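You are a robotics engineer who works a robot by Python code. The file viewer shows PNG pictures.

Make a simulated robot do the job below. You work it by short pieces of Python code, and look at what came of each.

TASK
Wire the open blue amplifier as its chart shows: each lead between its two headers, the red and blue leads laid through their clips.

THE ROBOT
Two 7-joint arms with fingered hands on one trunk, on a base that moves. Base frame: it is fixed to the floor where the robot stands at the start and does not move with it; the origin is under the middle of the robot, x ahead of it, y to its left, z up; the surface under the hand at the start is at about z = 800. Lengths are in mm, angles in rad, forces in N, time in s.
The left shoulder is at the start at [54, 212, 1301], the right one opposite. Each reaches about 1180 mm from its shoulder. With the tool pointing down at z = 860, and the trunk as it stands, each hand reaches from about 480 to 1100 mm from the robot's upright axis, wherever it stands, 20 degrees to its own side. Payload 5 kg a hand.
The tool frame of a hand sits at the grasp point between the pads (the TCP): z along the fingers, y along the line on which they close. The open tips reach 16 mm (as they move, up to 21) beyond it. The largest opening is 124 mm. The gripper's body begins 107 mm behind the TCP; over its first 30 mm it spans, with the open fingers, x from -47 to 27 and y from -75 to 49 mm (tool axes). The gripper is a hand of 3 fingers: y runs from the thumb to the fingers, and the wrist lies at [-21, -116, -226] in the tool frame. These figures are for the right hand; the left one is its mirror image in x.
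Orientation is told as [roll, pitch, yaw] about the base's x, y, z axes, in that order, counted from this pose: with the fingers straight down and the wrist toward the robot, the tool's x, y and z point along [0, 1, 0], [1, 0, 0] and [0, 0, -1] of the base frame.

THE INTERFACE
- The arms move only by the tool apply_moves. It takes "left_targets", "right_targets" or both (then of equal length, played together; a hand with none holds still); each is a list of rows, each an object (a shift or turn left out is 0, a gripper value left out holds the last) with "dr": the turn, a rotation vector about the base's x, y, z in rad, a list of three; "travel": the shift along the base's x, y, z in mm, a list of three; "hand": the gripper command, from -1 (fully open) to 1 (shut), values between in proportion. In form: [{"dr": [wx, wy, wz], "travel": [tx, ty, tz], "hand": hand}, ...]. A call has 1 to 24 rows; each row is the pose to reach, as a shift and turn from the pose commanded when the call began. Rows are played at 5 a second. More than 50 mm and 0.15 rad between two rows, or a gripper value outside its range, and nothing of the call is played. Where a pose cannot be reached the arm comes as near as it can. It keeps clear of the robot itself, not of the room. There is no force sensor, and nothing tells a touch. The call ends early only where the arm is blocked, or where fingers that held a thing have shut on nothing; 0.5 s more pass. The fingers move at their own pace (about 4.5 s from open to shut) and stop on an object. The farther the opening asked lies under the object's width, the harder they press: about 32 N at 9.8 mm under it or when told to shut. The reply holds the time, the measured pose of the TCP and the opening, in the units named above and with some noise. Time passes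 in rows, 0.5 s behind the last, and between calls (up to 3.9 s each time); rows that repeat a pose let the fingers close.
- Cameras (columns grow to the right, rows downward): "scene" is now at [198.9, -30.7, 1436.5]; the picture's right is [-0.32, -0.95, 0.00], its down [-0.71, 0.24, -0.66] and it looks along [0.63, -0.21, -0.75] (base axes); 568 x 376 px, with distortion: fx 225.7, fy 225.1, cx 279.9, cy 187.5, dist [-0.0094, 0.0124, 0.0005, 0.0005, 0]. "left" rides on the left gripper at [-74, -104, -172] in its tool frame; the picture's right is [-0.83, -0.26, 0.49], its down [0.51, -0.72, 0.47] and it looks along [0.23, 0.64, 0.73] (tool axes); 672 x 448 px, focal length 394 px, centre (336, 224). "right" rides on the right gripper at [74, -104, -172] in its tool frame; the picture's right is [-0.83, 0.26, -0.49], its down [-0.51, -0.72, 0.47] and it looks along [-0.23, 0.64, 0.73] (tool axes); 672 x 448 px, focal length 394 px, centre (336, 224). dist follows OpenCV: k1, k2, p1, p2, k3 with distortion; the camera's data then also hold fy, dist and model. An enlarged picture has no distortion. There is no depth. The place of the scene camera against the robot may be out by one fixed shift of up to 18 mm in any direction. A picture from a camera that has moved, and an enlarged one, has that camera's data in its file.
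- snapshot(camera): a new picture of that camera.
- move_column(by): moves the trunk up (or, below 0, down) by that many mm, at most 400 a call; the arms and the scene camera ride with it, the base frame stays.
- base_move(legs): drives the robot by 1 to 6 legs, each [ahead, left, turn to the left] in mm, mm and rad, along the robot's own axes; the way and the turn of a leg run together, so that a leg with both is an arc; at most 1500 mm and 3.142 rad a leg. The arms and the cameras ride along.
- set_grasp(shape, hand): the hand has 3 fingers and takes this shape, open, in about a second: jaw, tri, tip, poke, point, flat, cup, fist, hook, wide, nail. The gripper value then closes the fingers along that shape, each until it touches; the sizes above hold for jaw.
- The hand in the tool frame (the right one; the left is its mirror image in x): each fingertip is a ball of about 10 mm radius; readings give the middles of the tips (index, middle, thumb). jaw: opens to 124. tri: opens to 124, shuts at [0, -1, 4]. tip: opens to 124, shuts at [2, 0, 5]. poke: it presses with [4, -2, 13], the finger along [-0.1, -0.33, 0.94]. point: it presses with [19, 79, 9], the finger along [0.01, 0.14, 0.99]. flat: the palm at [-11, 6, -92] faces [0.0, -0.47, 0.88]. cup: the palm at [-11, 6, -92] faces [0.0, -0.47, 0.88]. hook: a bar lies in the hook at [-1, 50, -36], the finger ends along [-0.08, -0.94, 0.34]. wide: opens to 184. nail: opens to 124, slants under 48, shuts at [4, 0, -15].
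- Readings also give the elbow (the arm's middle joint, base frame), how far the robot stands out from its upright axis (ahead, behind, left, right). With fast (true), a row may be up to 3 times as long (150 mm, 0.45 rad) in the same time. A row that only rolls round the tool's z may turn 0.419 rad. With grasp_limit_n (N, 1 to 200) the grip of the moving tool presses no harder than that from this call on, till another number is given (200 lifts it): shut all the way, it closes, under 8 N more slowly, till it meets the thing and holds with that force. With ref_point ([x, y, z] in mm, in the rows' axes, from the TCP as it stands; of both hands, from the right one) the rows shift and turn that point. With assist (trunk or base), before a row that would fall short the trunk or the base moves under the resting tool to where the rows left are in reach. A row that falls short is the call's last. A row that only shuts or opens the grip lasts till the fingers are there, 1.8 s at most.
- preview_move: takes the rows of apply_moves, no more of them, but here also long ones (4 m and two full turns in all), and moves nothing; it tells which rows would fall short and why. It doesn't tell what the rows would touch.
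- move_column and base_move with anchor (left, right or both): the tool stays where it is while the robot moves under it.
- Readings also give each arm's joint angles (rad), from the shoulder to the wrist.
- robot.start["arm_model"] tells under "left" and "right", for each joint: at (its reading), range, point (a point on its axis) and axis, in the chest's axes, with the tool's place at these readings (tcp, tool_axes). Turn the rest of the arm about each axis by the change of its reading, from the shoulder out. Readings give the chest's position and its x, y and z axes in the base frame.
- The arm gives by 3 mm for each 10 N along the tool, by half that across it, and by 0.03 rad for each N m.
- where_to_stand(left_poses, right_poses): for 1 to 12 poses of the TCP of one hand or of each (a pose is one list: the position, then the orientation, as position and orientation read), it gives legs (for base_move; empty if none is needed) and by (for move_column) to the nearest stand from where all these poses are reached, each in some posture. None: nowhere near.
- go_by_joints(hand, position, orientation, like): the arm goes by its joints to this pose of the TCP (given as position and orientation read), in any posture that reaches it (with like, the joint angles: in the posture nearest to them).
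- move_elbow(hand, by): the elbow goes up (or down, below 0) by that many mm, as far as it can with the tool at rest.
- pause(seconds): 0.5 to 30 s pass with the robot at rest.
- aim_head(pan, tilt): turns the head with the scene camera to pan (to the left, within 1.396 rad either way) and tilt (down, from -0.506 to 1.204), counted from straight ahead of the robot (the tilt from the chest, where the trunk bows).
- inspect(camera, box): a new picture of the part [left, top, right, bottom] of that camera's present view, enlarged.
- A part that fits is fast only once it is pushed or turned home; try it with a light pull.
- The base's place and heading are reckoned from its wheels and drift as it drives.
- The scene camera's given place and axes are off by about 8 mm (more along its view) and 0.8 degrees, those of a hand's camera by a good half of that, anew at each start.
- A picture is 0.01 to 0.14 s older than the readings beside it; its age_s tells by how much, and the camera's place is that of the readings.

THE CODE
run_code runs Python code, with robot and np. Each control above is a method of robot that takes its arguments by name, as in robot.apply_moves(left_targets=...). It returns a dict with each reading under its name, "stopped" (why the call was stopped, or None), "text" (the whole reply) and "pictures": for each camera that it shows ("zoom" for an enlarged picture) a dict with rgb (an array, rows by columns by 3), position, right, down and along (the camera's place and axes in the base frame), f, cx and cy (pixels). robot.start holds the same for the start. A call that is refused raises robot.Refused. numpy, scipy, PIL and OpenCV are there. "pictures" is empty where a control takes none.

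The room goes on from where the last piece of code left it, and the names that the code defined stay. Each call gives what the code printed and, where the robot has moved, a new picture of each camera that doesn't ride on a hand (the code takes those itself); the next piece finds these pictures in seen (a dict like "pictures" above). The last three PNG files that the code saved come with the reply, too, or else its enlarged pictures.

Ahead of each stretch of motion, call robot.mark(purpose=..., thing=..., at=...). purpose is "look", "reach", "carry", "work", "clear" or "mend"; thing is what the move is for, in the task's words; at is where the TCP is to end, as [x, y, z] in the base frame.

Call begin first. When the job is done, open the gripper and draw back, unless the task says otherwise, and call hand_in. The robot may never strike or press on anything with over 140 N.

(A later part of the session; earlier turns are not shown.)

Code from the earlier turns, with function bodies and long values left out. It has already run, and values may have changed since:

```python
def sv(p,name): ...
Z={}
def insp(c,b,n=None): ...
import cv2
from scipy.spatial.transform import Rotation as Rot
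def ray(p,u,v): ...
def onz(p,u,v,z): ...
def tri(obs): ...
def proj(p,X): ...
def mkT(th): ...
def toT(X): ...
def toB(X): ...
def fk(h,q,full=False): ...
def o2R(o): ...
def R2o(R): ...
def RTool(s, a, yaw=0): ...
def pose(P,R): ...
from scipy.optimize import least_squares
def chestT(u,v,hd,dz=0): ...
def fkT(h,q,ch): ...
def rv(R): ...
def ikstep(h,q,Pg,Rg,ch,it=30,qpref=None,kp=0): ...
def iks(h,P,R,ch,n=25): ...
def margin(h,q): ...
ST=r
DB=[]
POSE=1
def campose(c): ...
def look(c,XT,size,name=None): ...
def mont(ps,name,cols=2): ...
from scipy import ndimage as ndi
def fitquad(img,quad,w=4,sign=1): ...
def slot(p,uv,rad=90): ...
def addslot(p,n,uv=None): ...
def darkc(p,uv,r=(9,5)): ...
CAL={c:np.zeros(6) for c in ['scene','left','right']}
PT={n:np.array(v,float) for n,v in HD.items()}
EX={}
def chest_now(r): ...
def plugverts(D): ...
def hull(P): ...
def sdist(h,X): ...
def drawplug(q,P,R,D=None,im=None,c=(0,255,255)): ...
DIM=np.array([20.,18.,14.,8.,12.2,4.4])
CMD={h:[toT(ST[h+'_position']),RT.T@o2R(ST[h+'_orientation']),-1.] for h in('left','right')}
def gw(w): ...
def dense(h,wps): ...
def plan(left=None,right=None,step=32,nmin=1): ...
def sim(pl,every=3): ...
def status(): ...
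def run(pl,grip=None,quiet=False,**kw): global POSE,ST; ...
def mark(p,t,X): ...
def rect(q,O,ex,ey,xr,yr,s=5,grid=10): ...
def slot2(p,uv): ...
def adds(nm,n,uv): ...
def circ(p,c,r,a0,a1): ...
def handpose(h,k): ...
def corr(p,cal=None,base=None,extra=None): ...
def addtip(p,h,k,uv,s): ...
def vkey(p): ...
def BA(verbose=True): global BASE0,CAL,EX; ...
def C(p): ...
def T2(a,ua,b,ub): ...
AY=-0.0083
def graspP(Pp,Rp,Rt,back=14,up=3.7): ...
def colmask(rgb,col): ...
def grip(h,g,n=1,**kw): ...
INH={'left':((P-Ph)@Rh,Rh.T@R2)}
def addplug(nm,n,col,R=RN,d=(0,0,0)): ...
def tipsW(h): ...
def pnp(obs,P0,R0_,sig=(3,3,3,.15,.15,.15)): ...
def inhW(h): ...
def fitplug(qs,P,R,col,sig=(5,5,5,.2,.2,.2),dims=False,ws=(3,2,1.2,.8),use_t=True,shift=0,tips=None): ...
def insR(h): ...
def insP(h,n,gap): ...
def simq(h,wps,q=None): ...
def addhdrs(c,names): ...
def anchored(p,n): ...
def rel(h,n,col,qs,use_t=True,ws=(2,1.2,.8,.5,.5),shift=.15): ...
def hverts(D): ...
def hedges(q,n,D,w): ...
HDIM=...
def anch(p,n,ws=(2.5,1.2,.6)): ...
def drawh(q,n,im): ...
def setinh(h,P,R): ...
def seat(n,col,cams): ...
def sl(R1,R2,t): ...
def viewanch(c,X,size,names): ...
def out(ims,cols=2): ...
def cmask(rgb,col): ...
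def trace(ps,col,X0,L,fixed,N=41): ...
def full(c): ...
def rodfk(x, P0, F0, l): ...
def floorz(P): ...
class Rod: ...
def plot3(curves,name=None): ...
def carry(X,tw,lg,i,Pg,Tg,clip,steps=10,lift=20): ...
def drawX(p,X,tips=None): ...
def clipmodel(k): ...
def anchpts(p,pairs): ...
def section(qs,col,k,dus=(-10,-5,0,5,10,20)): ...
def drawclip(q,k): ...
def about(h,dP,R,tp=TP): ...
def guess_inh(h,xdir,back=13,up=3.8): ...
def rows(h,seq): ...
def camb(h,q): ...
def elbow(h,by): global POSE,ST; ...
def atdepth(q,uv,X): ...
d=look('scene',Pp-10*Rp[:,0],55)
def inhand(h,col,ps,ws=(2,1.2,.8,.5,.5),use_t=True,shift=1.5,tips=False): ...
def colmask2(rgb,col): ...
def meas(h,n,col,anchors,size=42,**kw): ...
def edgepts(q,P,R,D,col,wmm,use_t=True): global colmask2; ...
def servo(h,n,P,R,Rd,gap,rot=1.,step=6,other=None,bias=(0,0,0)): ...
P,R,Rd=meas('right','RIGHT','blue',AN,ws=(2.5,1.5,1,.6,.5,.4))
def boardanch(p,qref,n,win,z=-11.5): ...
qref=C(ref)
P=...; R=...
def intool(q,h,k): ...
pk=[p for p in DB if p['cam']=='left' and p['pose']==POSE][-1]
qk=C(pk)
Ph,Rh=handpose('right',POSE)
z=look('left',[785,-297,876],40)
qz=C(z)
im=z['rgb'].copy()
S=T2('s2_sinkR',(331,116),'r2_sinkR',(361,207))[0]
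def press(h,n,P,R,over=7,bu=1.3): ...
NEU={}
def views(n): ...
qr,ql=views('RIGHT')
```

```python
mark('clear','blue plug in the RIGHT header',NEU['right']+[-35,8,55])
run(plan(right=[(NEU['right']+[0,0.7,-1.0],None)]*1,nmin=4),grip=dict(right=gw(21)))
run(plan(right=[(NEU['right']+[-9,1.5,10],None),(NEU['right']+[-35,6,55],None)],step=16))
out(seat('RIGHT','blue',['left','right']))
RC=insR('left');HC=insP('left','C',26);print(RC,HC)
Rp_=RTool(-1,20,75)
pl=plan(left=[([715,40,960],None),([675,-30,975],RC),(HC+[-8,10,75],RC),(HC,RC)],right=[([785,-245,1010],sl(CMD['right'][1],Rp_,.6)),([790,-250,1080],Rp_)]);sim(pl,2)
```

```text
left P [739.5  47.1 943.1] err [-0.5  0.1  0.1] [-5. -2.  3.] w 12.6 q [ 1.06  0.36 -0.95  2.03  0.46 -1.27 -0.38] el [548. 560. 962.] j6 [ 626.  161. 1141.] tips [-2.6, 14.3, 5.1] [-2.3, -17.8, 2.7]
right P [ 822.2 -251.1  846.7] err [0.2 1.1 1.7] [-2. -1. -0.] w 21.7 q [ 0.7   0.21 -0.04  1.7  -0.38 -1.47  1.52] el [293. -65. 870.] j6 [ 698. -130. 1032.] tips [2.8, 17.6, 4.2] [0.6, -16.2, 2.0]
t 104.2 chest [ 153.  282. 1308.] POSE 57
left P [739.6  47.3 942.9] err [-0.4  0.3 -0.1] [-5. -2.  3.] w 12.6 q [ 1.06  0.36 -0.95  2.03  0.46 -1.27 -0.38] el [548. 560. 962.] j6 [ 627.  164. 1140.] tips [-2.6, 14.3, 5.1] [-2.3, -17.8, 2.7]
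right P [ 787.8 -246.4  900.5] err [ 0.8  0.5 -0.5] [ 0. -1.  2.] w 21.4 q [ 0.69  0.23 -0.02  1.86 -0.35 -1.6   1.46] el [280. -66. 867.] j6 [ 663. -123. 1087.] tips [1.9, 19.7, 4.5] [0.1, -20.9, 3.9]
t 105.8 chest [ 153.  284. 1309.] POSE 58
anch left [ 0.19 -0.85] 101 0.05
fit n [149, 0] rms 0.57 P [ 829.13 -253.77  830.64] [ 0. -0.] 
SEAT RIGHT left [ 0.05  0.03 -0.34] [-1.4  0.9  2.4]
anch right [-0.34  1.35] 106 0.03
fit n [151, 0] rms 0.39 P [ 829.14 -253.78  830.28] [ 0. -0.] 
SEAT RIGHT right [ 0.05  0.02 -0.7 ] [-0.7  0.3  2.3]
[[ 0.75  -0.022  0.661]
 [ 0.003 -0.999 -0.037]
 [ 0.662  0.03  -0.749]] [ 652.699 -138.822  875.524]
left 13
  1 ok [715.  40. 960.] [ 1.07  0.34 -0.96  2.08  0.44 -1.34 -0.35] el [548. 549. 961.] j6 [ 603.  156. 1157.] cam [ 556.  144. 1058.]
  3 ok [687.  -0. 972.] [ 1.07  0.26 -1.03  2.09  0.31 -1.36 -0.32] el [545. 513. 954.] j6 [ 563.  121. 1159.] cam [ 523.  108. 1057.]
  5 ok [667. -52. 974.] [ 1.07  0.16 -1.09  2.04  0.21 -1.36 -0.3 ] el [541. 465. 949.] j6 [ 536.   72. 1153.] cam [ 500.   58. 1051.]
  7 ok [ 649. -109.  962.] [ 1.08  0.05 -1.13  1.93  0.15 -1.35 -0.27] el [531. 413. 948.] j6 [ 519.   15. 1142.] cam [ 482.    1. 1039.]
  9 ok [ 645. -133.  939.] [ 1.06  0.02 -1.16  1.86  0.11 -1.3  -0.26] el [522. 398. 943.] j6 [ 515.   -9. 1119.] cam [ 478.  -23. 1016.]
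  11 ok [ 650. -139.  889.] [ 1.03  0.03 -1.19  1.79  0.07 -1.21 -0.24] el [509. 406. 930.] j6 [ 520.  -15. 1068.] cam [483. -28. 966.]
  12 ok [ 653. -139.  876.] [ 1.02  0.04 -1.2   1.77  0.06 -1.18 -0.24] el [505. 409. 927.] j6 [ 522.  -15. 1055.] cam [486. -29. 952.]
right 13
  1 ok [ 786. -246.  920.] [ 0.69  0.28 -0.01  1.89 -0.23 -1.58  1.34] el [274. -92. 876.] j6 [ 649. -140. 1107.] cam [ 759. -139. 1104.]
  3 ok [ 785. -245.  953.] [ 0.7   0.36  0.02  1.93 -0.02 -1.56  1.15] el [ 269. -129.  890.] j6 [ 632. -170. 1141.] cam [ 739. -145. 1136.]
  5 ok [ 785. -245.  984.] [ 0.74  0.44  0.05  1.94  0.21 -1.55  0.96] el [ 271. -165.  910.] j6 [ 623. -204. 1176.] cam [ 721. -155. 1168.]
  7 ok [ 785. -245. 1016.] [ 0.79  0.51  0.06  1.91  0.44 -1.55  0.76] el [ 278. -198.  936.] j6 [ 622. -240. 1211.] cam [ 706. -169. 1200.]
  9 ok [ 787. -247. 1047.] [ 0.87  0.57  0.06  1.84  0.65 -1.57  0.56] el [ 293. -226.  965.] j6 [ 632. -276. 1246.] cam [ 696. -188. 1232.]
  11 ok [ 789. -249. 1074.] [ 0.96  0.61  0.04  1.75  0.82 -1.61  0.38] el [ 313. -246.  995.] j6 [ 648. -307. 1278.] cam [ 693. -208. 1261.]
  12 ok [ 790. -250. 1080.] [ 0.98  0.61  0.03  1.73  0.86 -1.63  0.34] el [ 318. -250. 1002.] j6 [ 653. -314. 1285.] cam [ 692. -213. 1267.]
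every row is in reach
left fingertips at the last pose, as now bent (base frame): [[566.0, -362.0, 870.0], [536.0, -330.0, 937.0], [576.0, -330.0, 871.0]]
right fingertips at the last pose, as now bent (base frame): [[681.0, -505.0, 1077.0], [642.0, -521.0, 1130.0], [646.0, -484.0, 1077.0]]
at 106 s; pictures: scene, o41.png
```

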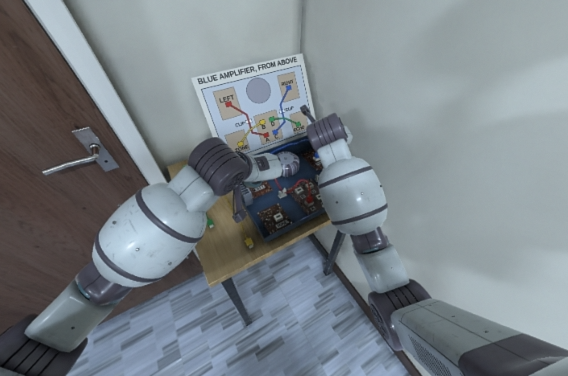

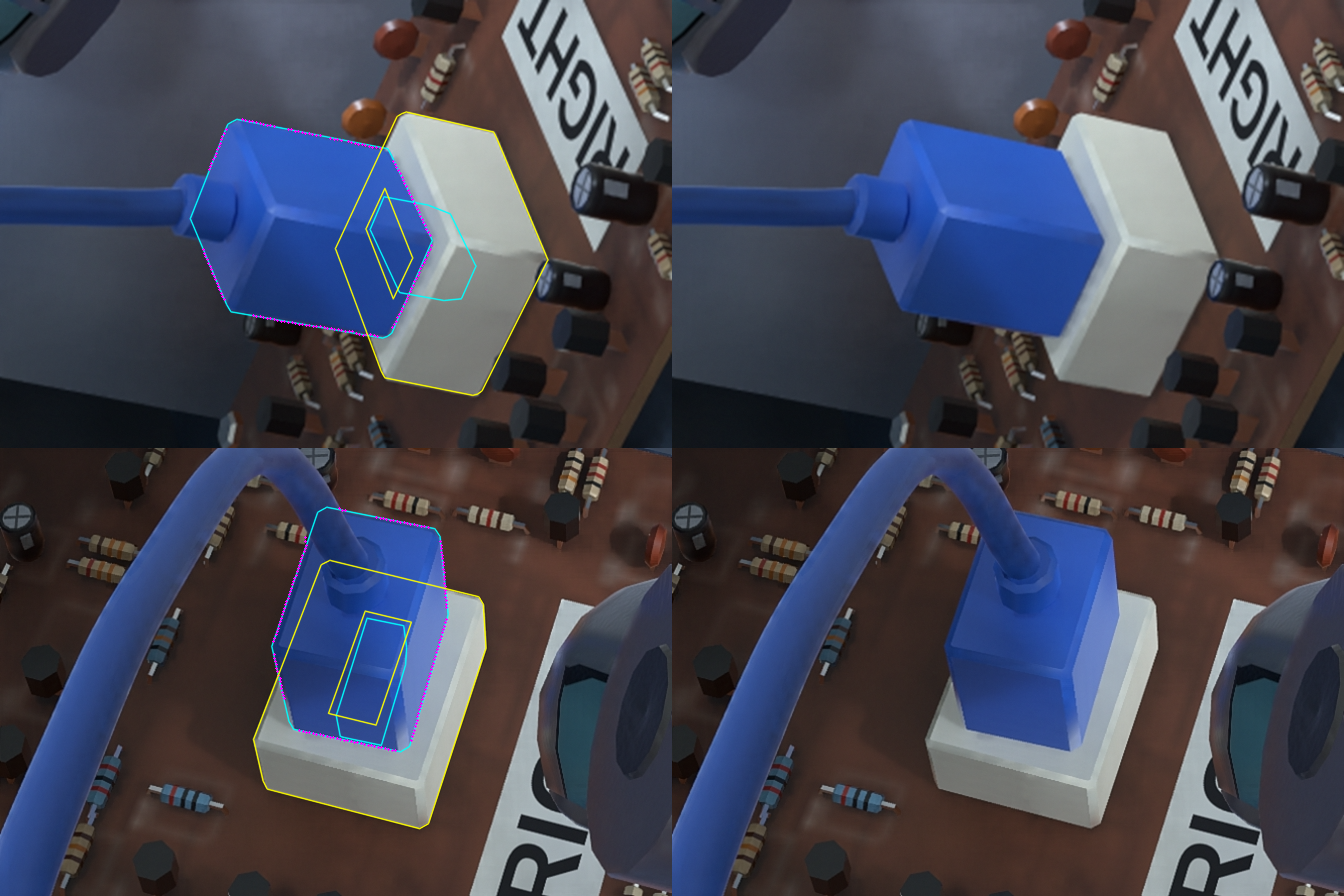

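```python
def lagged(pl,h,k):
    o='left' if h=='right' else'right';return {h:[tuple(CMD[h][:2])]*k+pl[h],o:pl[o]+[pl[o][-1]]*k}
def wallok(pl,lim=-262):
    if 'right' not in pl:return True
    ch=chest_now(ST);q=ST['right_joint angles'];m=np.zeros(2)
    for P,R in pl['right']:q,e,pts=ikstep('right',q,P,R,ch);m=np.minimum(m,[pts[3][1],pts[4:,1].min()])
    print('min v elbow, wrist',m.round());return m.min()>lim
Rp_=RTool(-1,22,38)
pl=lagged(plan(left=[([710,35,962],None),([665,-30,970],RC),(HC+[-14,6,70],RC),(HC+[-3,0,0],RC)],right=[([785,-247,1010],sl(CMD['right'][1],Rp_,.6)),([790,-250,1085],Rp_)]),'left',5);sim(pl,30)
if wallok(pl):
    mark('carry','blue lead to header C',insP('left','C',0));run(pl)
    AN=dict(left=['C'])
    Pl,Rl=inhW('left');out([look('left',Pl-[0,0,8],70),look('scene',Pl-[0,0,8],90),full('left'),full('right')])
```

```text
left 15
  14 ok [ 650. -139.  876.] [ 1.01  0.04 -1.2   1.78  0.05 -1.18 -0.24] el [504. 409. 926.] j6 [ 519.  -15. 1055.] cam [483. -29. 952.]
right 15
  14 ok [ 790. -250. 1085.] [ 0.94  0.45  0.06  1.91  0.3  -1.77  0.83] el [ 340. -187.  959.] j6 [ 636. -223. 1286.] cam [ 729. -165. 1272.]
every row is in reach
left fingertips at the last pose, as now bent (base frame): [[563.0, -361.0, 870.0], [533.0, -329.0, 937.0], [573.0, -329.0, 871.0]]
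right fingertips at the last pose, as now bent (base frame): [[673.0, -515.0, 1082.0], [630.0, -504.0, 1134.0], [658.0, -477.0, 1082.0]]
min v elbow, wrist [-187. -239.]
left P [ 651.  -140.1  875.6] err [ 1.3 -1.3  0.1] [ 0. -3.  2.] w 11.0 q [ 1.01  0.03 -1.2   1.78  0.05 -1.18 -0.24] el [502. 408. 925.] j6 [ 519.  -15. 1055.] tips [-6.0, 14.7, 5.2] [-2.3, -17.8, 2.7]
right P [ 789.8 -249.7 1087. ] err [-0.2  0.3  2. ] [-1. -1. -2.] w 21.6 q [ 0.94  0.45  0.06  1.92  0.3  -1.78  0.83] el [ 342. -188.  961.] j6 [ 635. -223. 1289.] tips [1.9, 19.7, 4.5] [0.1, -20.9, 3.9]
t 109.2 chest [ 154.  284. 1308.] POSE 59
at 110 s; pictures: scene, o42.png
```

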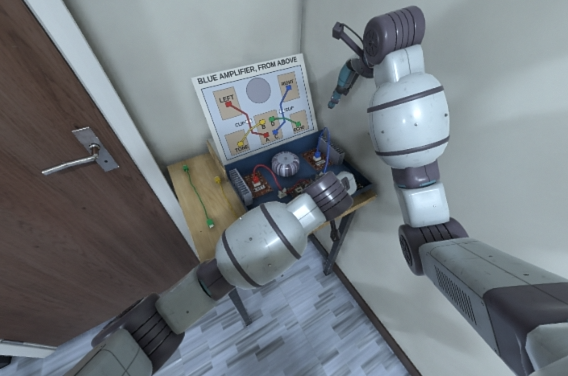

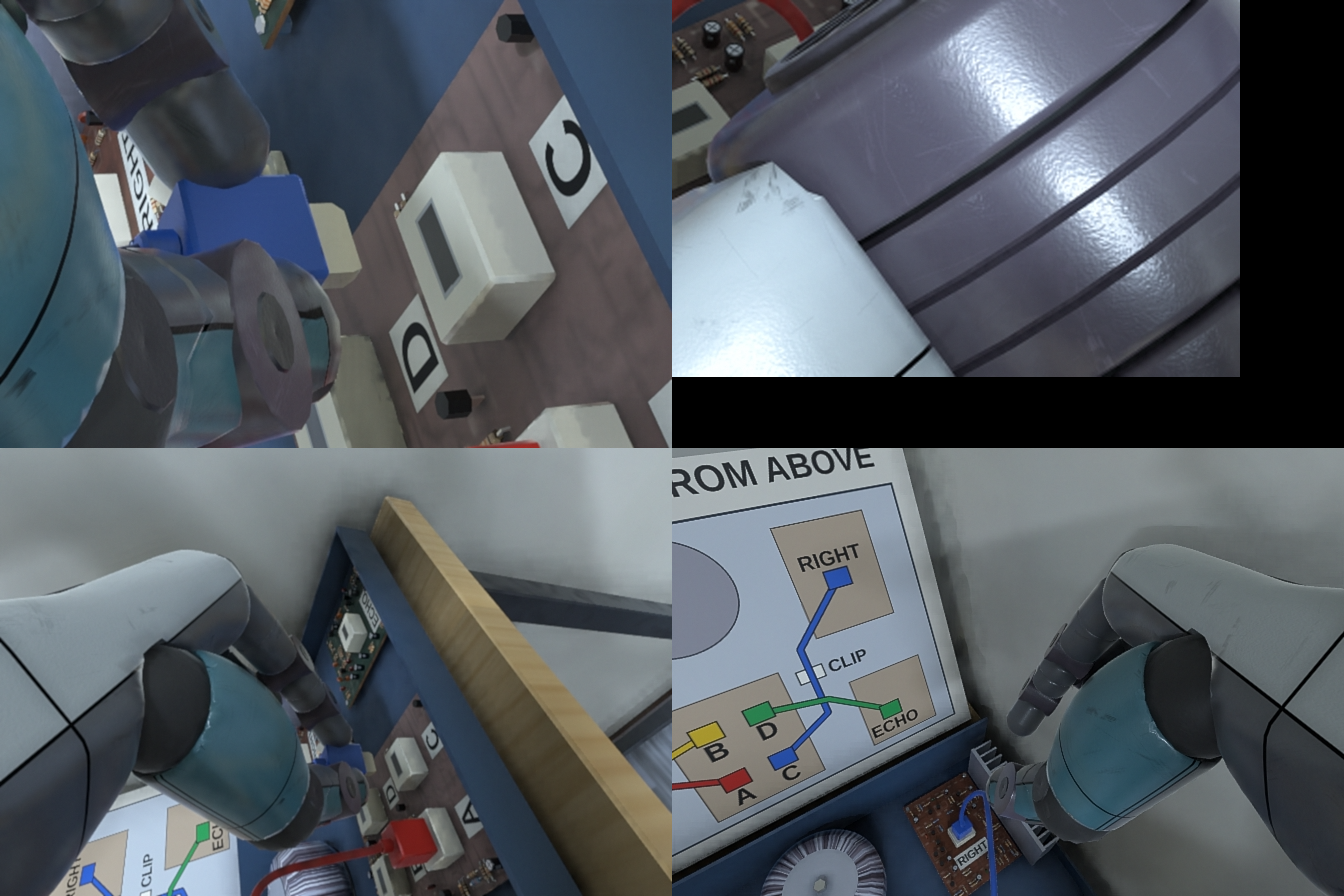

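```python
def camfit(c,names,k=None):
    zs=[look(c,PT[n]-[0,0,5],48) for n in names];x=np.zeros(6)
    for w in(2.5,1.2,.6):
        E=[hedges(corr(z,CAL,None,x),n,HDIM,w) for z,n in zip(zs,names)]
        def res(x):
            r=np.concatenate([sdist(hull(proj(corr(z,CAL,None,x),PT[n]+hverts(HDIM))),e[0])/e[1] for z,n,e in zip(zs,names,E)])/(w*.25);return np.r_[np.sign(r)*np.sqrt(np.log1p(r*r))*.2,x/[1.5,1.5,1.5,2,2,2]]
        x=least_squares(res,x).x
    print('camfit',c,x.round(2),[len(e[0]) for e in E]);EX[(c,POSE)]=x;return [drawh(C(z),n,z['rgb'].copy()) for z,n in zip(zs,names)]
ims=camfit('left',['C','A','ECHO'])
qa,qb=anch(Z['l11'],'LEFT'),anch(Z['r11'],'LEFT');x=np.array([0,0,-1.]);y=np.array([0,-1.,0]);R11=np.stack([x,y,np.cross(x,y)],1)
P2,R2,_,_=fitplug([qa,qb],PT['LEFT']+[1.34,-1.37,20.94],R11,'red',sig=(2,2,2,.1,.1,.1),ws=(1,.6,.5,.4),shift=.1)
for q in(qa,qb):
    P1,R1,_,_=fitplug([q],P2,R2,'red',sig=(20,20,20,.1,.1,.1),ws=(.6,.5,.4,.4));r_=P2-q['position'];print('depth bias',(P1-P2)@r_/np.linalg.norm(r_),np.linalg.norm(r_),np.degrees(rv(R1@R2.T)))
p=look('left',PT['A']+[0,0,6],50);q=anch(p,'A');P1,R1,_,im=fitplug([q],PT['A'],R11,'red',sig=(20,20,20,.1,.1,.1),ws=(1.5,1,.6,.5,.4,.4),use_t=False);r_=PT['A']-q['position'];print('A',P1-PT['A'],(P1-PT['A'])@r_/np.linalg.norm(r_));ims+=im
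Pl,Rl=inhW('left');p,q=viewanch('left',Pl+[0,0,6],42,['C'])
P1,R1,_,im=fitplug([q],Pl,Rl,'blue',sig=(20,20,20,.1,.1,.1),ws=(2.5,1.5,1,.6,.5,.4,.4));print(P1-PT['C'],Pl-PT['C'],np.degrees(rv(R1@R11.T)),[((t-P1)@R1).round(1) for t in tipsW('left')]);out(ims+im+[p])
```

```text
camfit left [ 0.46 -0.05  0.6  -0.82 -0.83 -1.06] [142, 111, 141]
anch left [ 0.06 -0.2 ] 152 0.01
anch right [0.39 0.1 ] 151 0.09
fit n [62, 30, 75, 37] rms 0.5 P [833.97  14.87 851.71] [ 0.1 -0.   0.1 -0. ] 
fit n [64, 28] rms 0.44 P [834.06  14.88 851.74] [ 0. -0.] 
depth bias 0.04770061466180712 221.0696422527236 [ 0.198 -0.108 -0.087]
fit n [71, 38] rms 0.43 P [833.46  14.69 851.89] [ 0. -0.] 
depth bias -0.5613077160808357 361.5676193657478 [0.054 0.011 0.061]
anch left [0.01 0.03] 111 0.03
fit n [164, 0] rms 0.48 P [660.69 -94.96 831.28] [0. 0.] 
A [-0.302 -0.036  0.236] -0.3580992733263093
anch left [-0.02 -0.02] 137 0.07
fit n [45, 37] rms 0.53 P [ 653.6  -136.03  859.26] [-0.  0.] 
[-6.858  2.914 28.278] [-2.327 -0.807 26.159] [-4.213 -1.955 -6.553] [array([-7.7, 19.5,  2.1]), array([-13.4, -12.7,   3.9])]
at 110 s; pictures: o43.png
```

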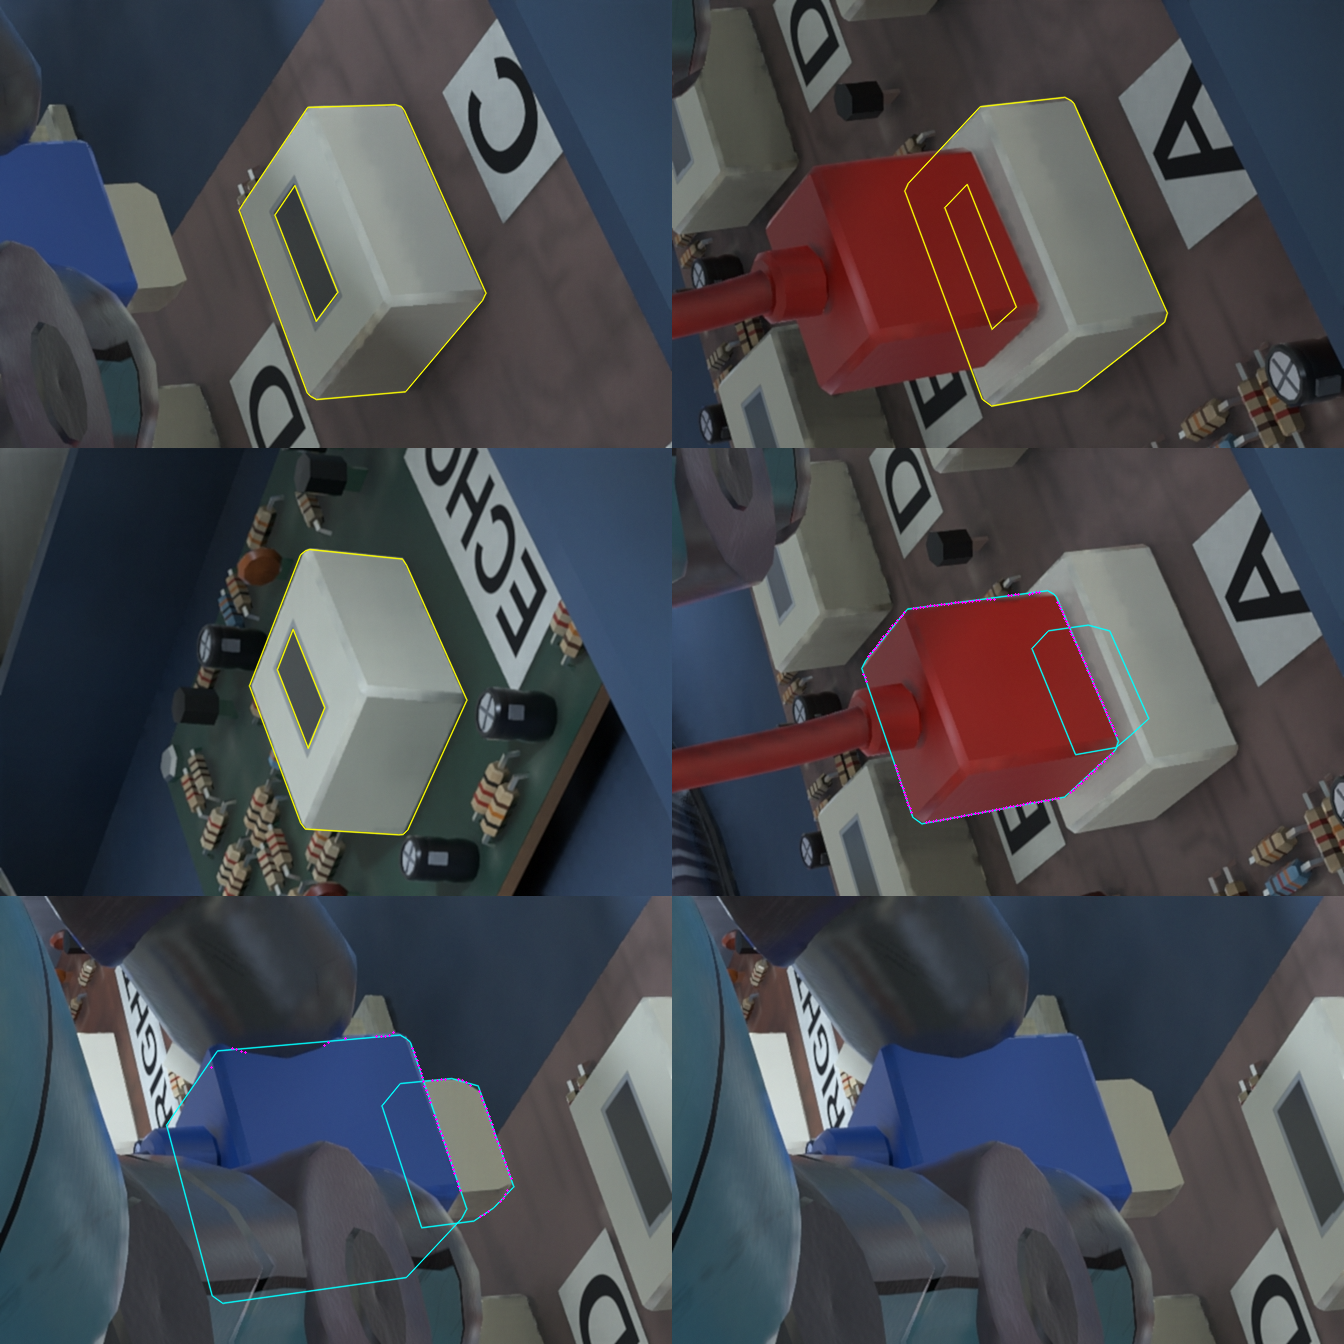

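```python
def segpts(q,a,b,w=4):
    lab=cv2.cvtColor(cv2.GaussianBlur(q['rgb'],(0,0),0.7).astype(np.float32)/255,cv2.COLOR_RGB2LAB).astype(float);a=np.array(a,float);b=np.array(b,float);l=np.linalg.norm(b-a);e=(b-a)/l;n=np.array([e[1],-e[0]]);o=[]
    for t in np.arange(0,l+.1,3):
        x=a+e*t;ks=np.arange(-w,w+.01,.2);dt=np.linspace(-2,2,5)[:,None]
        g=sum(np.gradient(ndi.map_coordinates(lab[...,c],[x[1]+ks*n[1]-.5+dt*e[1],x[0]+ks*n[0]-.5+dt*e[0]],order=1,mode='nearest').mean(0))**2 for c in range(3))**.5
        o.append(x+ks[ndi.gaussian_filter1d(g,3).argmax()]*n)
    return o
def fitsegs(items,P0,R0_,sig=(20,20,20,.1,.1,.1)):
    V=plugverts(DIM);E=[(q,[np.array(sum([segpts(q,*s) for s in S],[])).reshape(-1,2) for S in(B,T)]) for q,B,T in items]
    def res(x):
        P=P0+x[:3];R=cv2.Rodrigues(x[3:])[0]@R0_;r=np.concatenate([sdist(hull(proj(q,P+V[k]@R.T)),e[k])/(q['f']/((P-q['position'])@q['along'])) for q,e in E for k in(0,1) if len(e[k])]);return np.r_[r/.08,x/sig]
    s=least_squares(res,np.zeros(6),x_scale=[1,1,1,.05,.05,.05]);s=least_squares(res,s.x,x_scale=[1,1,1,.05,.05,.05],loss='soft_l1');P=P0+s.x[:3];R=cv2.Rodrigues(s.x[3:])[0]@R0_
    print('rms mm',round(float(np.sqrt(np.mean(s.fun[:-6]**2)))*.08,3),'sd',np.sqrt(np.diag(np.linalg.inv(s.jac.T@s.jac))).round(3));ims=[]
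    for q,e in E:
        im=drawplug(q,P,R)
        for pt in np.vstack(e):cv2.circle(im,(int(pt[0]),int(pt[1])),1,(255,0,255),-1)
        ims.append(im)
    return P,R,ims
SB=[((206,162),(174,218)),((348,139),(394,138)),((219,149),(229,149)),((411,152),(422,178)),((428,190),(457,288))];STg=[((431,184),(452,182)),((461,183),(476,189)),((483,199),(511,281)),((507,297),(492,314)),((478,321),(458,323))]
P,R,im=fitsegs([(q,SB,STg)],Pl,Rl)
def report(h,n,P,R):
    x=np.array([0,0,-1.]);y=mkT(AY)@[0,np.sign(R[1,1]),0];Rd=np.stack([x,y,np.cross(x,y)],1)
    print('face-slot',(P-PT[n]).round(2),'tip',(P+8*R[:,0]-PT[n]).round(2),'rot err deg',np.degrees(rv(R@Rd.T)).round(1),'tips',[((t-P)@R).round(1) for t in tipsW(h)]);return Rd
Rd=report('left','C',P,R);out([cv2.resize(im[0][100:400,130:580],None,fx=2,fy=2)],1)
```

```text
rms mm 0.092 sd [0.336 0.227 0.198 0.004 0.003 0.008]
face-slot [-4.28  1.02 26.74] tip [-4.13  0.75 18.75] rot err deg [-1.9 -1.1 -1.9] tips [array([-10.1,  17.3,   6.3]), array([-14.5, -15.2,   5.8])]
at 110 s; pictures: o44.png
```

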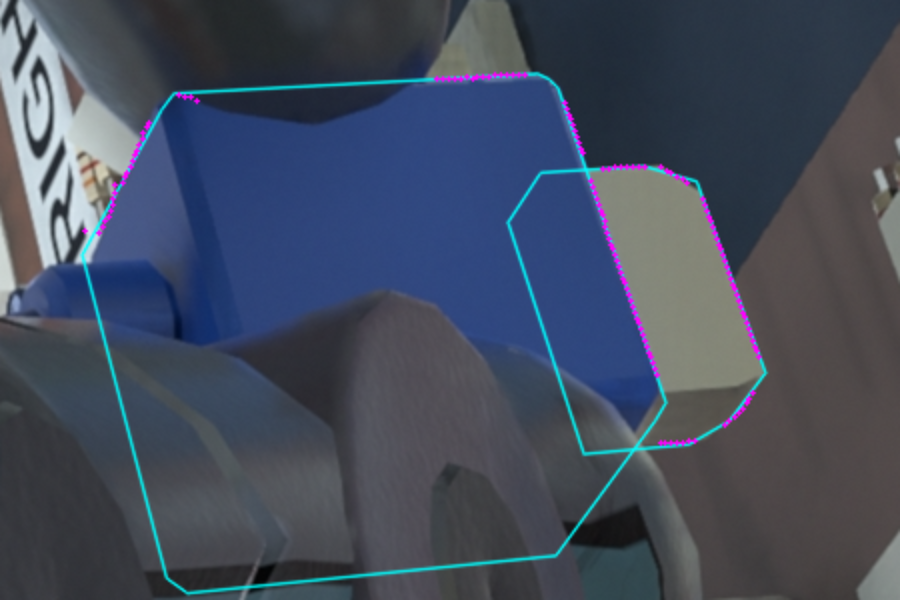

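```python
p51=[z for z in DB if z['cam']=='left' and z['pose']==51][-1];q51=intool(corr(p51,CAL),'left',51);I0=(np.array([-6.45,-0.6,19.03]),INH['left'][1])
Pa,Ra,im1=fitsegs([(q51,[((217,167),(192,218)),((346,143),(392,142)),((406,152),(415,178)),((419,190),(444,276))],[((421,185),(443,184)),((454,186),(466,192)),((471,202),(493,272)),((490,286),(478,300)),((464,307),(446,310))])],*I0);print(Pa,Ra[:,0],Ra[:,1])
qn=intool(corr(p,CAL),'left',POSE)
Pb,Rb,im2=fitsegs([(qn,[((206,163),(183,208),2.5),SB[1],SB[3],SB[4]],STg)],*I0);print(Pb,Rb[:,0],Rb[:,1])
P1_,R1_,_,_=fitplug([intool(corr(Z['l11'],CAL),'left',11)],[-4.82,-8.12,16.84],Rot.from_matrix(np.array([[-0.505,-0.097,0.858],[-0.074,0.995,0.07],np.cross([-0.505,-0.097,0.858],[-0.074,0.995,0.07])]).T).as_matrix(),'red',sig=(20,20,20,.1,.1,.1),ws=(2,1,.6,.5,.4,.4));print([((np.array(t)-P1_)@R1_).round(1) for t in([-4.1,7,4.9],[-.3,-23.2,2.8])])
print([((np.array(t)-Pa)@Ra).round(1) for t in([-2.6,14.3,5.1],[-2.3,-17.8,2.7])])
out([cv2.resize(i[0][100:400,130:580],None,fx=2,fy=2) for i in(im1,im2)],2)
```

```text
rms mm 0.099 sd [0.136 0.244 0.431 0.009 0.003 0.005]
[-6.965 -1.467 17.297] [-0.65   0.001  0.76 ] [-0.035  0.999 -0.031]
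rms mm 0.068 sd [0.126 0.229 0.401 0.008 0.003 0.004]
[-7.376 -2.458 16.735] [-0.648 -0.003  0.762] [-0.016  1.    -0.009]
fit n [63, 28] rms 0.44 P [-4.01 -7.75 17.03] [ 0. -0.] 
[array([-12.2,  13.6,   5.6]), array([-12.2, -16.9,   4.5])]
[array([-12.1,  16. ,   3.9]), array([-14.1, -16. ,   6.7])]
at 110 s; pictures: o45.png
```

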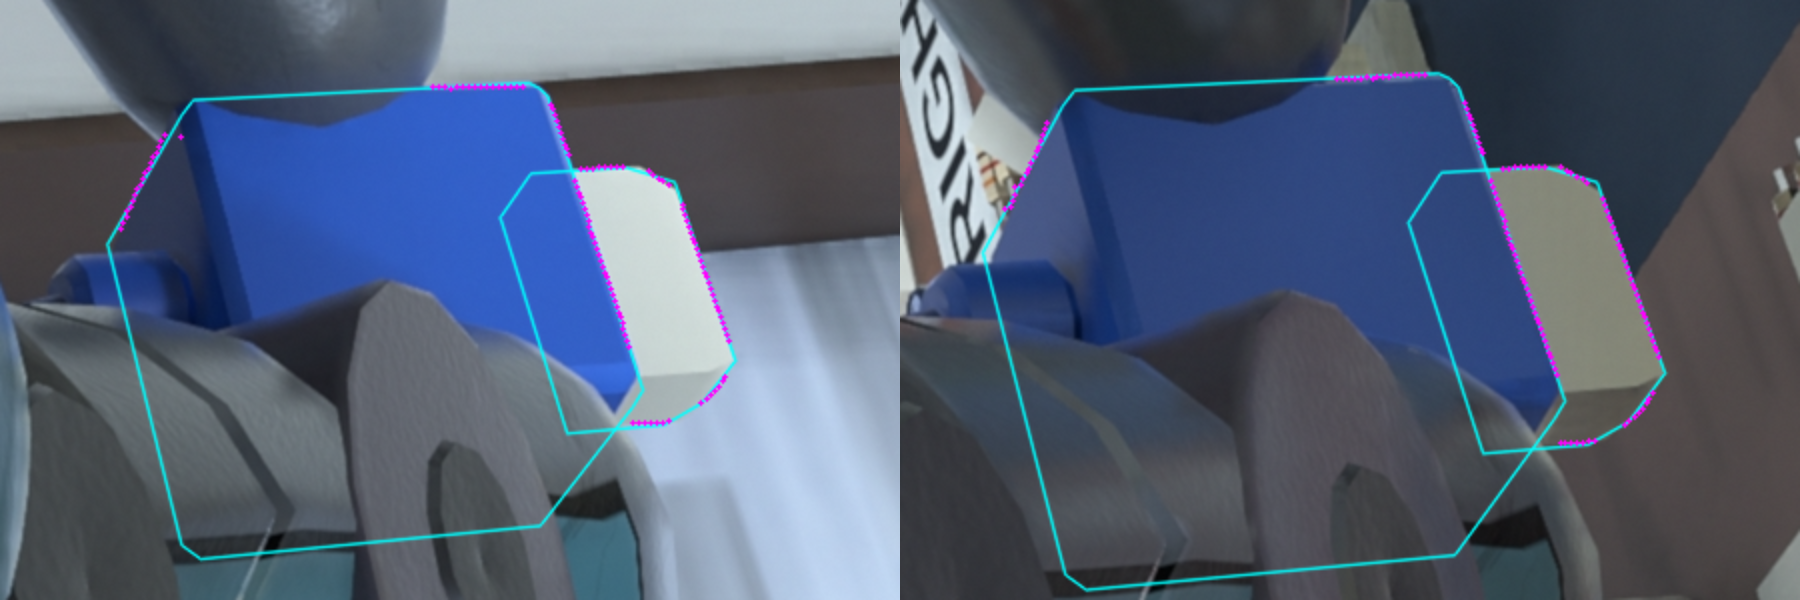

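```python
def camM(q): return np.array([q['right'],q['down'],q['along']]).T
dep=(np.linalg.norm(Pa-q51['position'])+np.linalg.norm(Pb-qn['position']))/2+.2
v_=(Pb-qn['position'])@camM(qn);Pcam=v_/np.linalg.norm(v_)*dep;Rcam=camM(qn).T@sl(Rb,I0[1],.4)
P=q['position']+camM(q)@Pcam;R=camM(q)@Rcam;Rd=report('left','C',P,R)
servo('left','C',P,R,Rd,9.5,rot=.8)
camfit('left',['C','A','ECHO'])
Pl,Rl=inhW('left');p,q=viewanch('left',Pl,48,['C']);P=q['position']+camM(q)@Pcam;R=camM(q)@Rcam;Rd=report('left','C',P,R)
out([drawh(q,'C',drawplug(q,P,R)),p,look('left',PT['A']+[0,-15,25],70),full('left')])
```

```text
face-slot [-3.59  0.58 26.36] tip [-3.48  0.45 18.37] rot err deg [-0.9 -0.8 -0.9] tips [array([-10.7,  16.6,   7.3]), array([-14.6, -16. ,   6.3])]
left P [ 654.5 -139.3  858.6] err [ 1.   0.4 -0.1] [-8. -3. -0.] w 12.0 q [ 1.    0.03 -1.2   1.75  0.04 -1.17 -0.23] el [502. 407. 924.] j6 [ 523.  -18. 1041.] tips [-4.2, 14.6, 5.1] [-2.3, -17.8, 2.7]
right P [ 789.7 -249.8 1086.6] err [-0.3  0.2  1.6] [-1.  4. -2.] w 21.6 q [ 0.94  0.45  0.06  1.92  0.3  -1.78  0.83] el [ 342. -188.  961.] j6 [ 635. -223. 1289.] tips [1.9, 19.7, 4.5] [0.1, -20.9, 3.9]
t 110.7 chest [ 154.  284. 1308.] POSE 60
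camfit left [ 0.61 -0.23  0.66 -0.27  0.12 -0.08] [123, 111, 141]
anch left [-0.06  0.06] 118 0.07
face-slot [-0.49  0.48  9.05] tip [-0.47  0.4   1.05] rot err deg [-0.6 -0.1 -0.4] tips [array([-12.3,  16.2,   5.7]), array([-14.9, -16.2,   6. ])]
at 111 s; pictures: scene, o46.png
```

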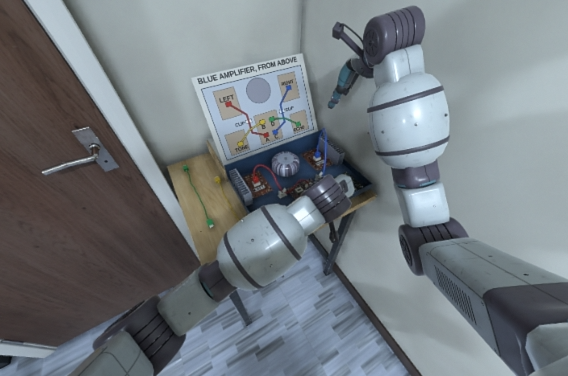

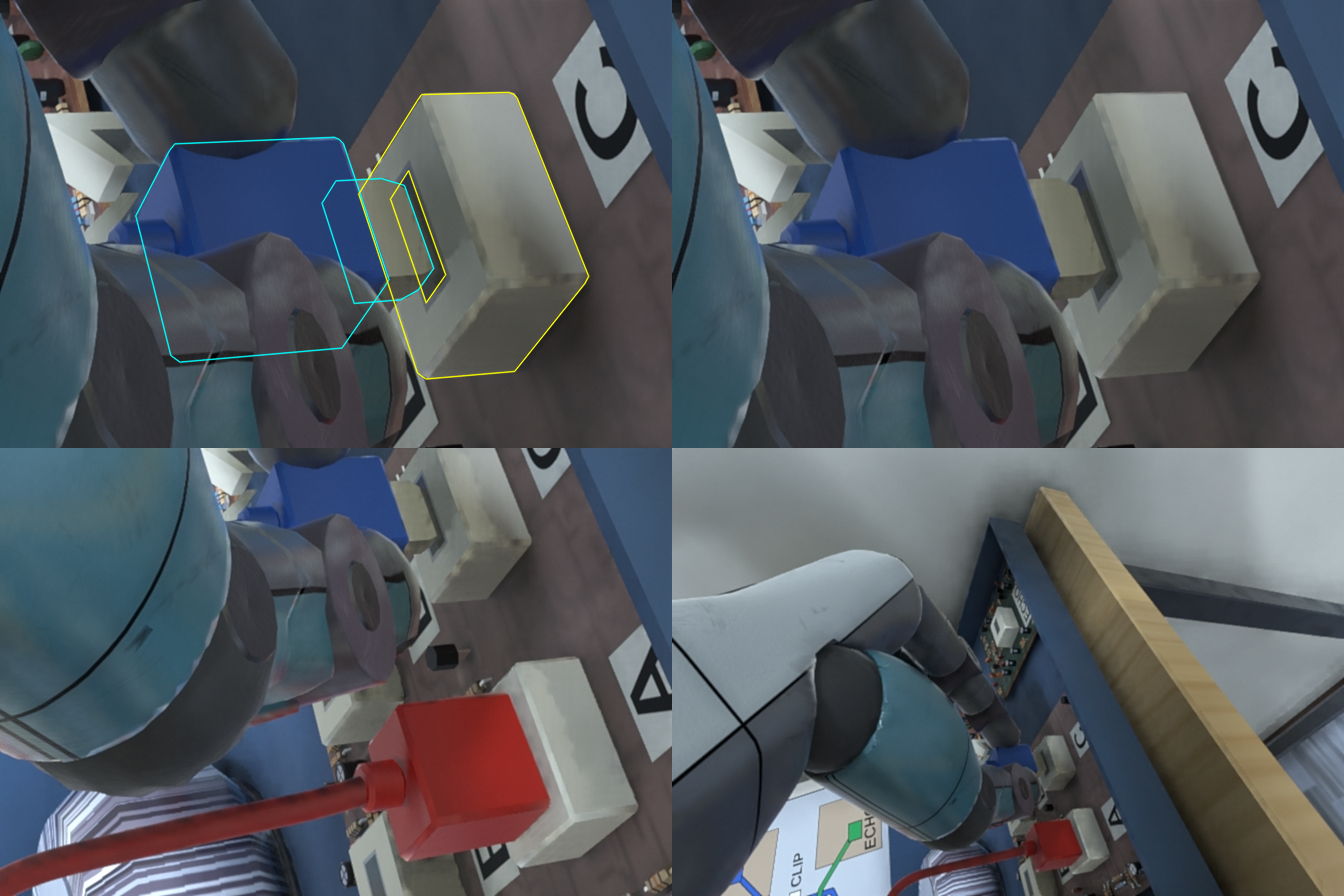

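```python
mark('work','blue plug into header C',CMD['left'][0]-[0,0,9])
tip=P+8*R[:,0]-PT['C'];NEU['left']=CMD['left'][0]-tip-[0,0,8]
run(plan(left=[(NEU['left']+[0,0,8.3],None),(NEU['left']+[0,0,4.5],None)],step=2.5))
p,q=viewanch('left',PT['C']+[0,0,5],42,['C']);P=q['position']+camM(q)@Pcam;R=camM(q)@Rcam;Rd=report('left','C',P,R)
out([drawh(q,'C',drawplug(q,P,R)),p])
```

```text
left P [ 653.6 -140.1  854.4] err [-0.4  0.   0.2] [-8. -3. -2.] w 12.0 q [ 1.    0.03 -1.2   1.74  0.04 -1.16 -0.23] el [499. 410. 919.] j6 [ 523.  -18. 1039.] tips [-4.2, 14.6, 5.1] [-2.3, -17.8, 2.7]
right P [ 789.6 -249.8 1086.6] err [-0.4  0.2  1.6] [-1.  4. -2.] w 21.6 q [ 0.94  0.45  0.06  1.92  0.3  -1.78  0.83] el [ 342. -188.  961.] j6 [ 635. -223. 1289.] tips [1.9, 19.7, 4.5] [0.1, -20.9, 3.9]
t 111.6 chest [ 153.  284. 1308.] POSE 61
anch left [ 0.98 -0.04] 115 0.03
face-slot [-0.43  0.11  6.46] tip [-0.4   0.02 -1.54] rot err deg [-0.6 -0.2 -0.5] tips [array([-10.5,  16.4,   6. ]), array([-13.1, -16. ,   6.3])]
at 112 s; pictures: scene, o47.png
```

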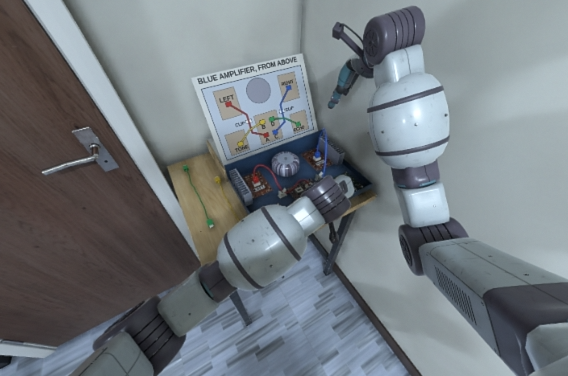

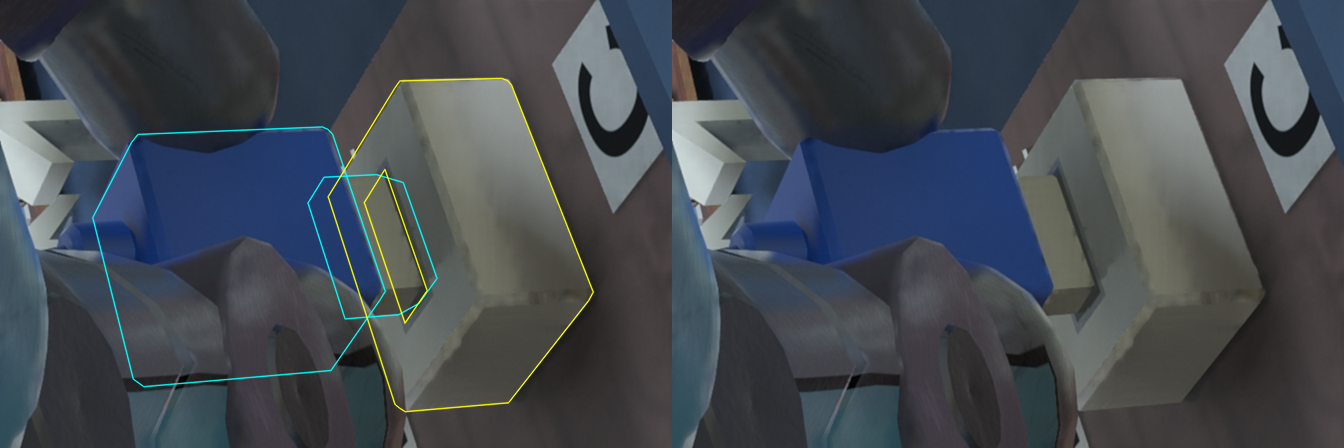

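```python
status()
print(NEU['left'], CMD['left'][0])
run(plan(left=[(NEU['left']+[0.4,0,0],None),(NEU['left']+[1.3,0,-7.5],None)],step=3))
p,q=viewanch('left',PT['C']+[0,0,5],42,['C'])
ims=seat('C','blue',['left'])
out(ims)
```

```text
left P [ 653.6 -140.1  854.4] err [-0.4  0.   0.2] [-8. -3. -2.] w 12.0 q [ 1.    0.03 -1.2   1.74  0.04 -1.16 -0.23] el [499. 410. 919.] j6 [ 523.  -18. 1039.] tips [-4.2, 14.6, 5.1] [-2.3, -17.8, 2.7]
right P [ 789.6 -249.8 1086.6] err [-0.4  0.2  1.6] [-1.  4. -2.] w 21.6 q [ 0.94  0.45  0.06  1.92  0.3  -1.78  0.83] el [ 342. -188.  961.] j6 [ 635. -223. 1289.] tips [1.9, 19.7, 4.5] [0.1, -20.9, 3.9]
t 111.6 chest [ 153.  284. 1308.] POSE 61
[ 653.952 -140.1    849.656] [ 653.952 -140.1    854.156]
left P [ 652.7 -140.4  847.2] err [-2.5 -0.3  5. ] [-4. -5. -3.] w 10.6 q [ 0.99  0.03 -1.2   1.73  0.03 -1.15 -0.23] el [500. 407. 919.] j6 [ 522.  -19. 1029.] tips [-4.2, 14.6, 5.1] [-1.2, -17.2, 2.4]
right P [ 788.6 -249.3 1087.1] err [-1.4  0.7  2.1] [-2.  3. -2.] w 21.6 q [ 0.94  0.45  0.06  1.92  0.3  -1.78  0.83] el [ 342. -188.  961.] j6 [ 634. -222. 1288.] tips [1.9, 19.7, 4.5] [0.1, -20.9, 3.9]
t 113.1 chest [ 152.  285. 1307.] POSE 62
anch left [ 0.77 -0.54] 80 0.07
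anch left [ 0.78 -0.53] 69 0.06
fit n [5, 0] rms 0.59 P [ 660.46 -138.94  830.91] [-0.  0.] 
SEAT C left [-0.   -0.   -0.07] [ 0.2 -0.2 -0.5]
at 113 s; pictures: scene, o48.png
```

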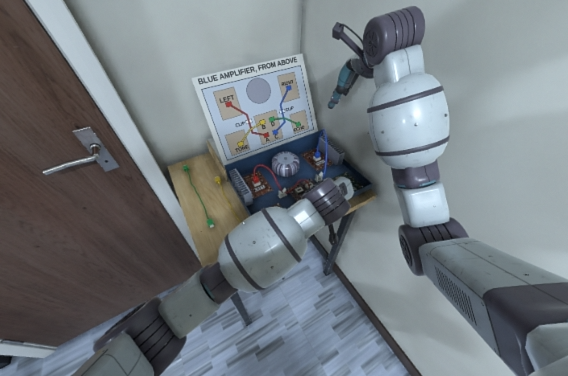

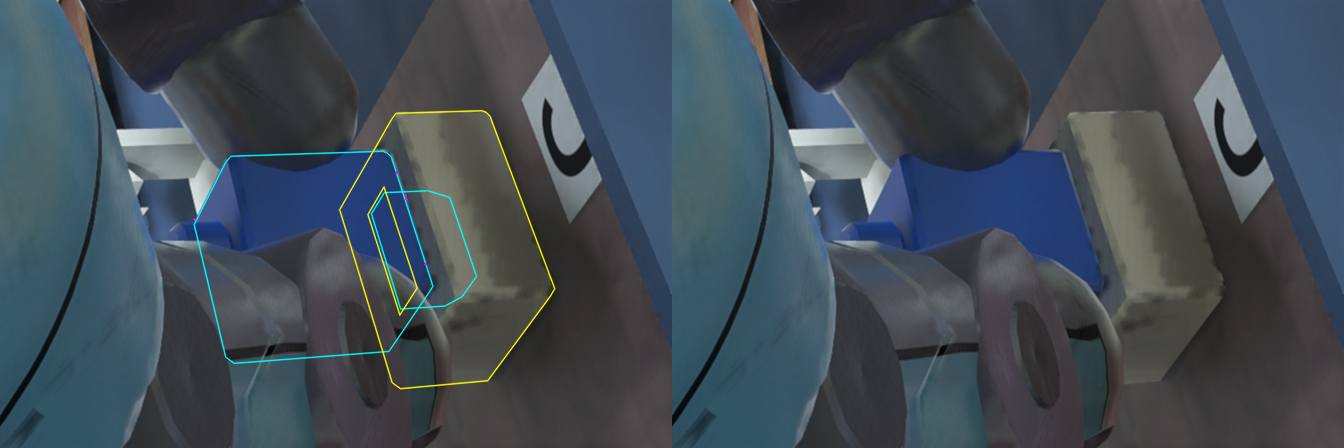

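```python
run(plan(left=[(NEU['left']+[0,0,1],None)],step=4.5))
ims=seat('C','blue',['left'])
out(ims)
import inspect as _i
```

```text
left P [ 654.4 -140.4  849.5] err [ 0.5 -0.3 -1.2] [ 4.  0. -1.] w 10.0 q [ 1.    0.03 -1.2   1.74  0.04 -1.16 -0.24] el [500. 408. 920.] j6 [ 524.  -19. 1032.] tips [-4.2, 14.6, 5.1] [-3.5, -17.2, 4.5]
right P [ 789.7 -250.4 1086.8] err [-0.3 -0.4  1.8] [ 2.  1. -0.] w 21.6 q [ 0.94  0.45  0.06  1.92  0.3  -1.78  0.83] el [ 342. -188.  961.] j6 [ 636. -223. 1288.] tips [1.9, 19.7, 4.5] [0.1, -20.9, 3.9]
t 114.0 chest [ 154.  284. 1307.] POSE 63
anch left [-0.72 -0.39] 79 0.05
fit n [24, 0] rms 0.53 P [ 660.46 -138.94  830.92] [-0. -0.] 
SEAT C left [ 0.    0.   -0.06] [0.2 0.5 0.7]
at 114 s; pictures: scene, o49.png
```

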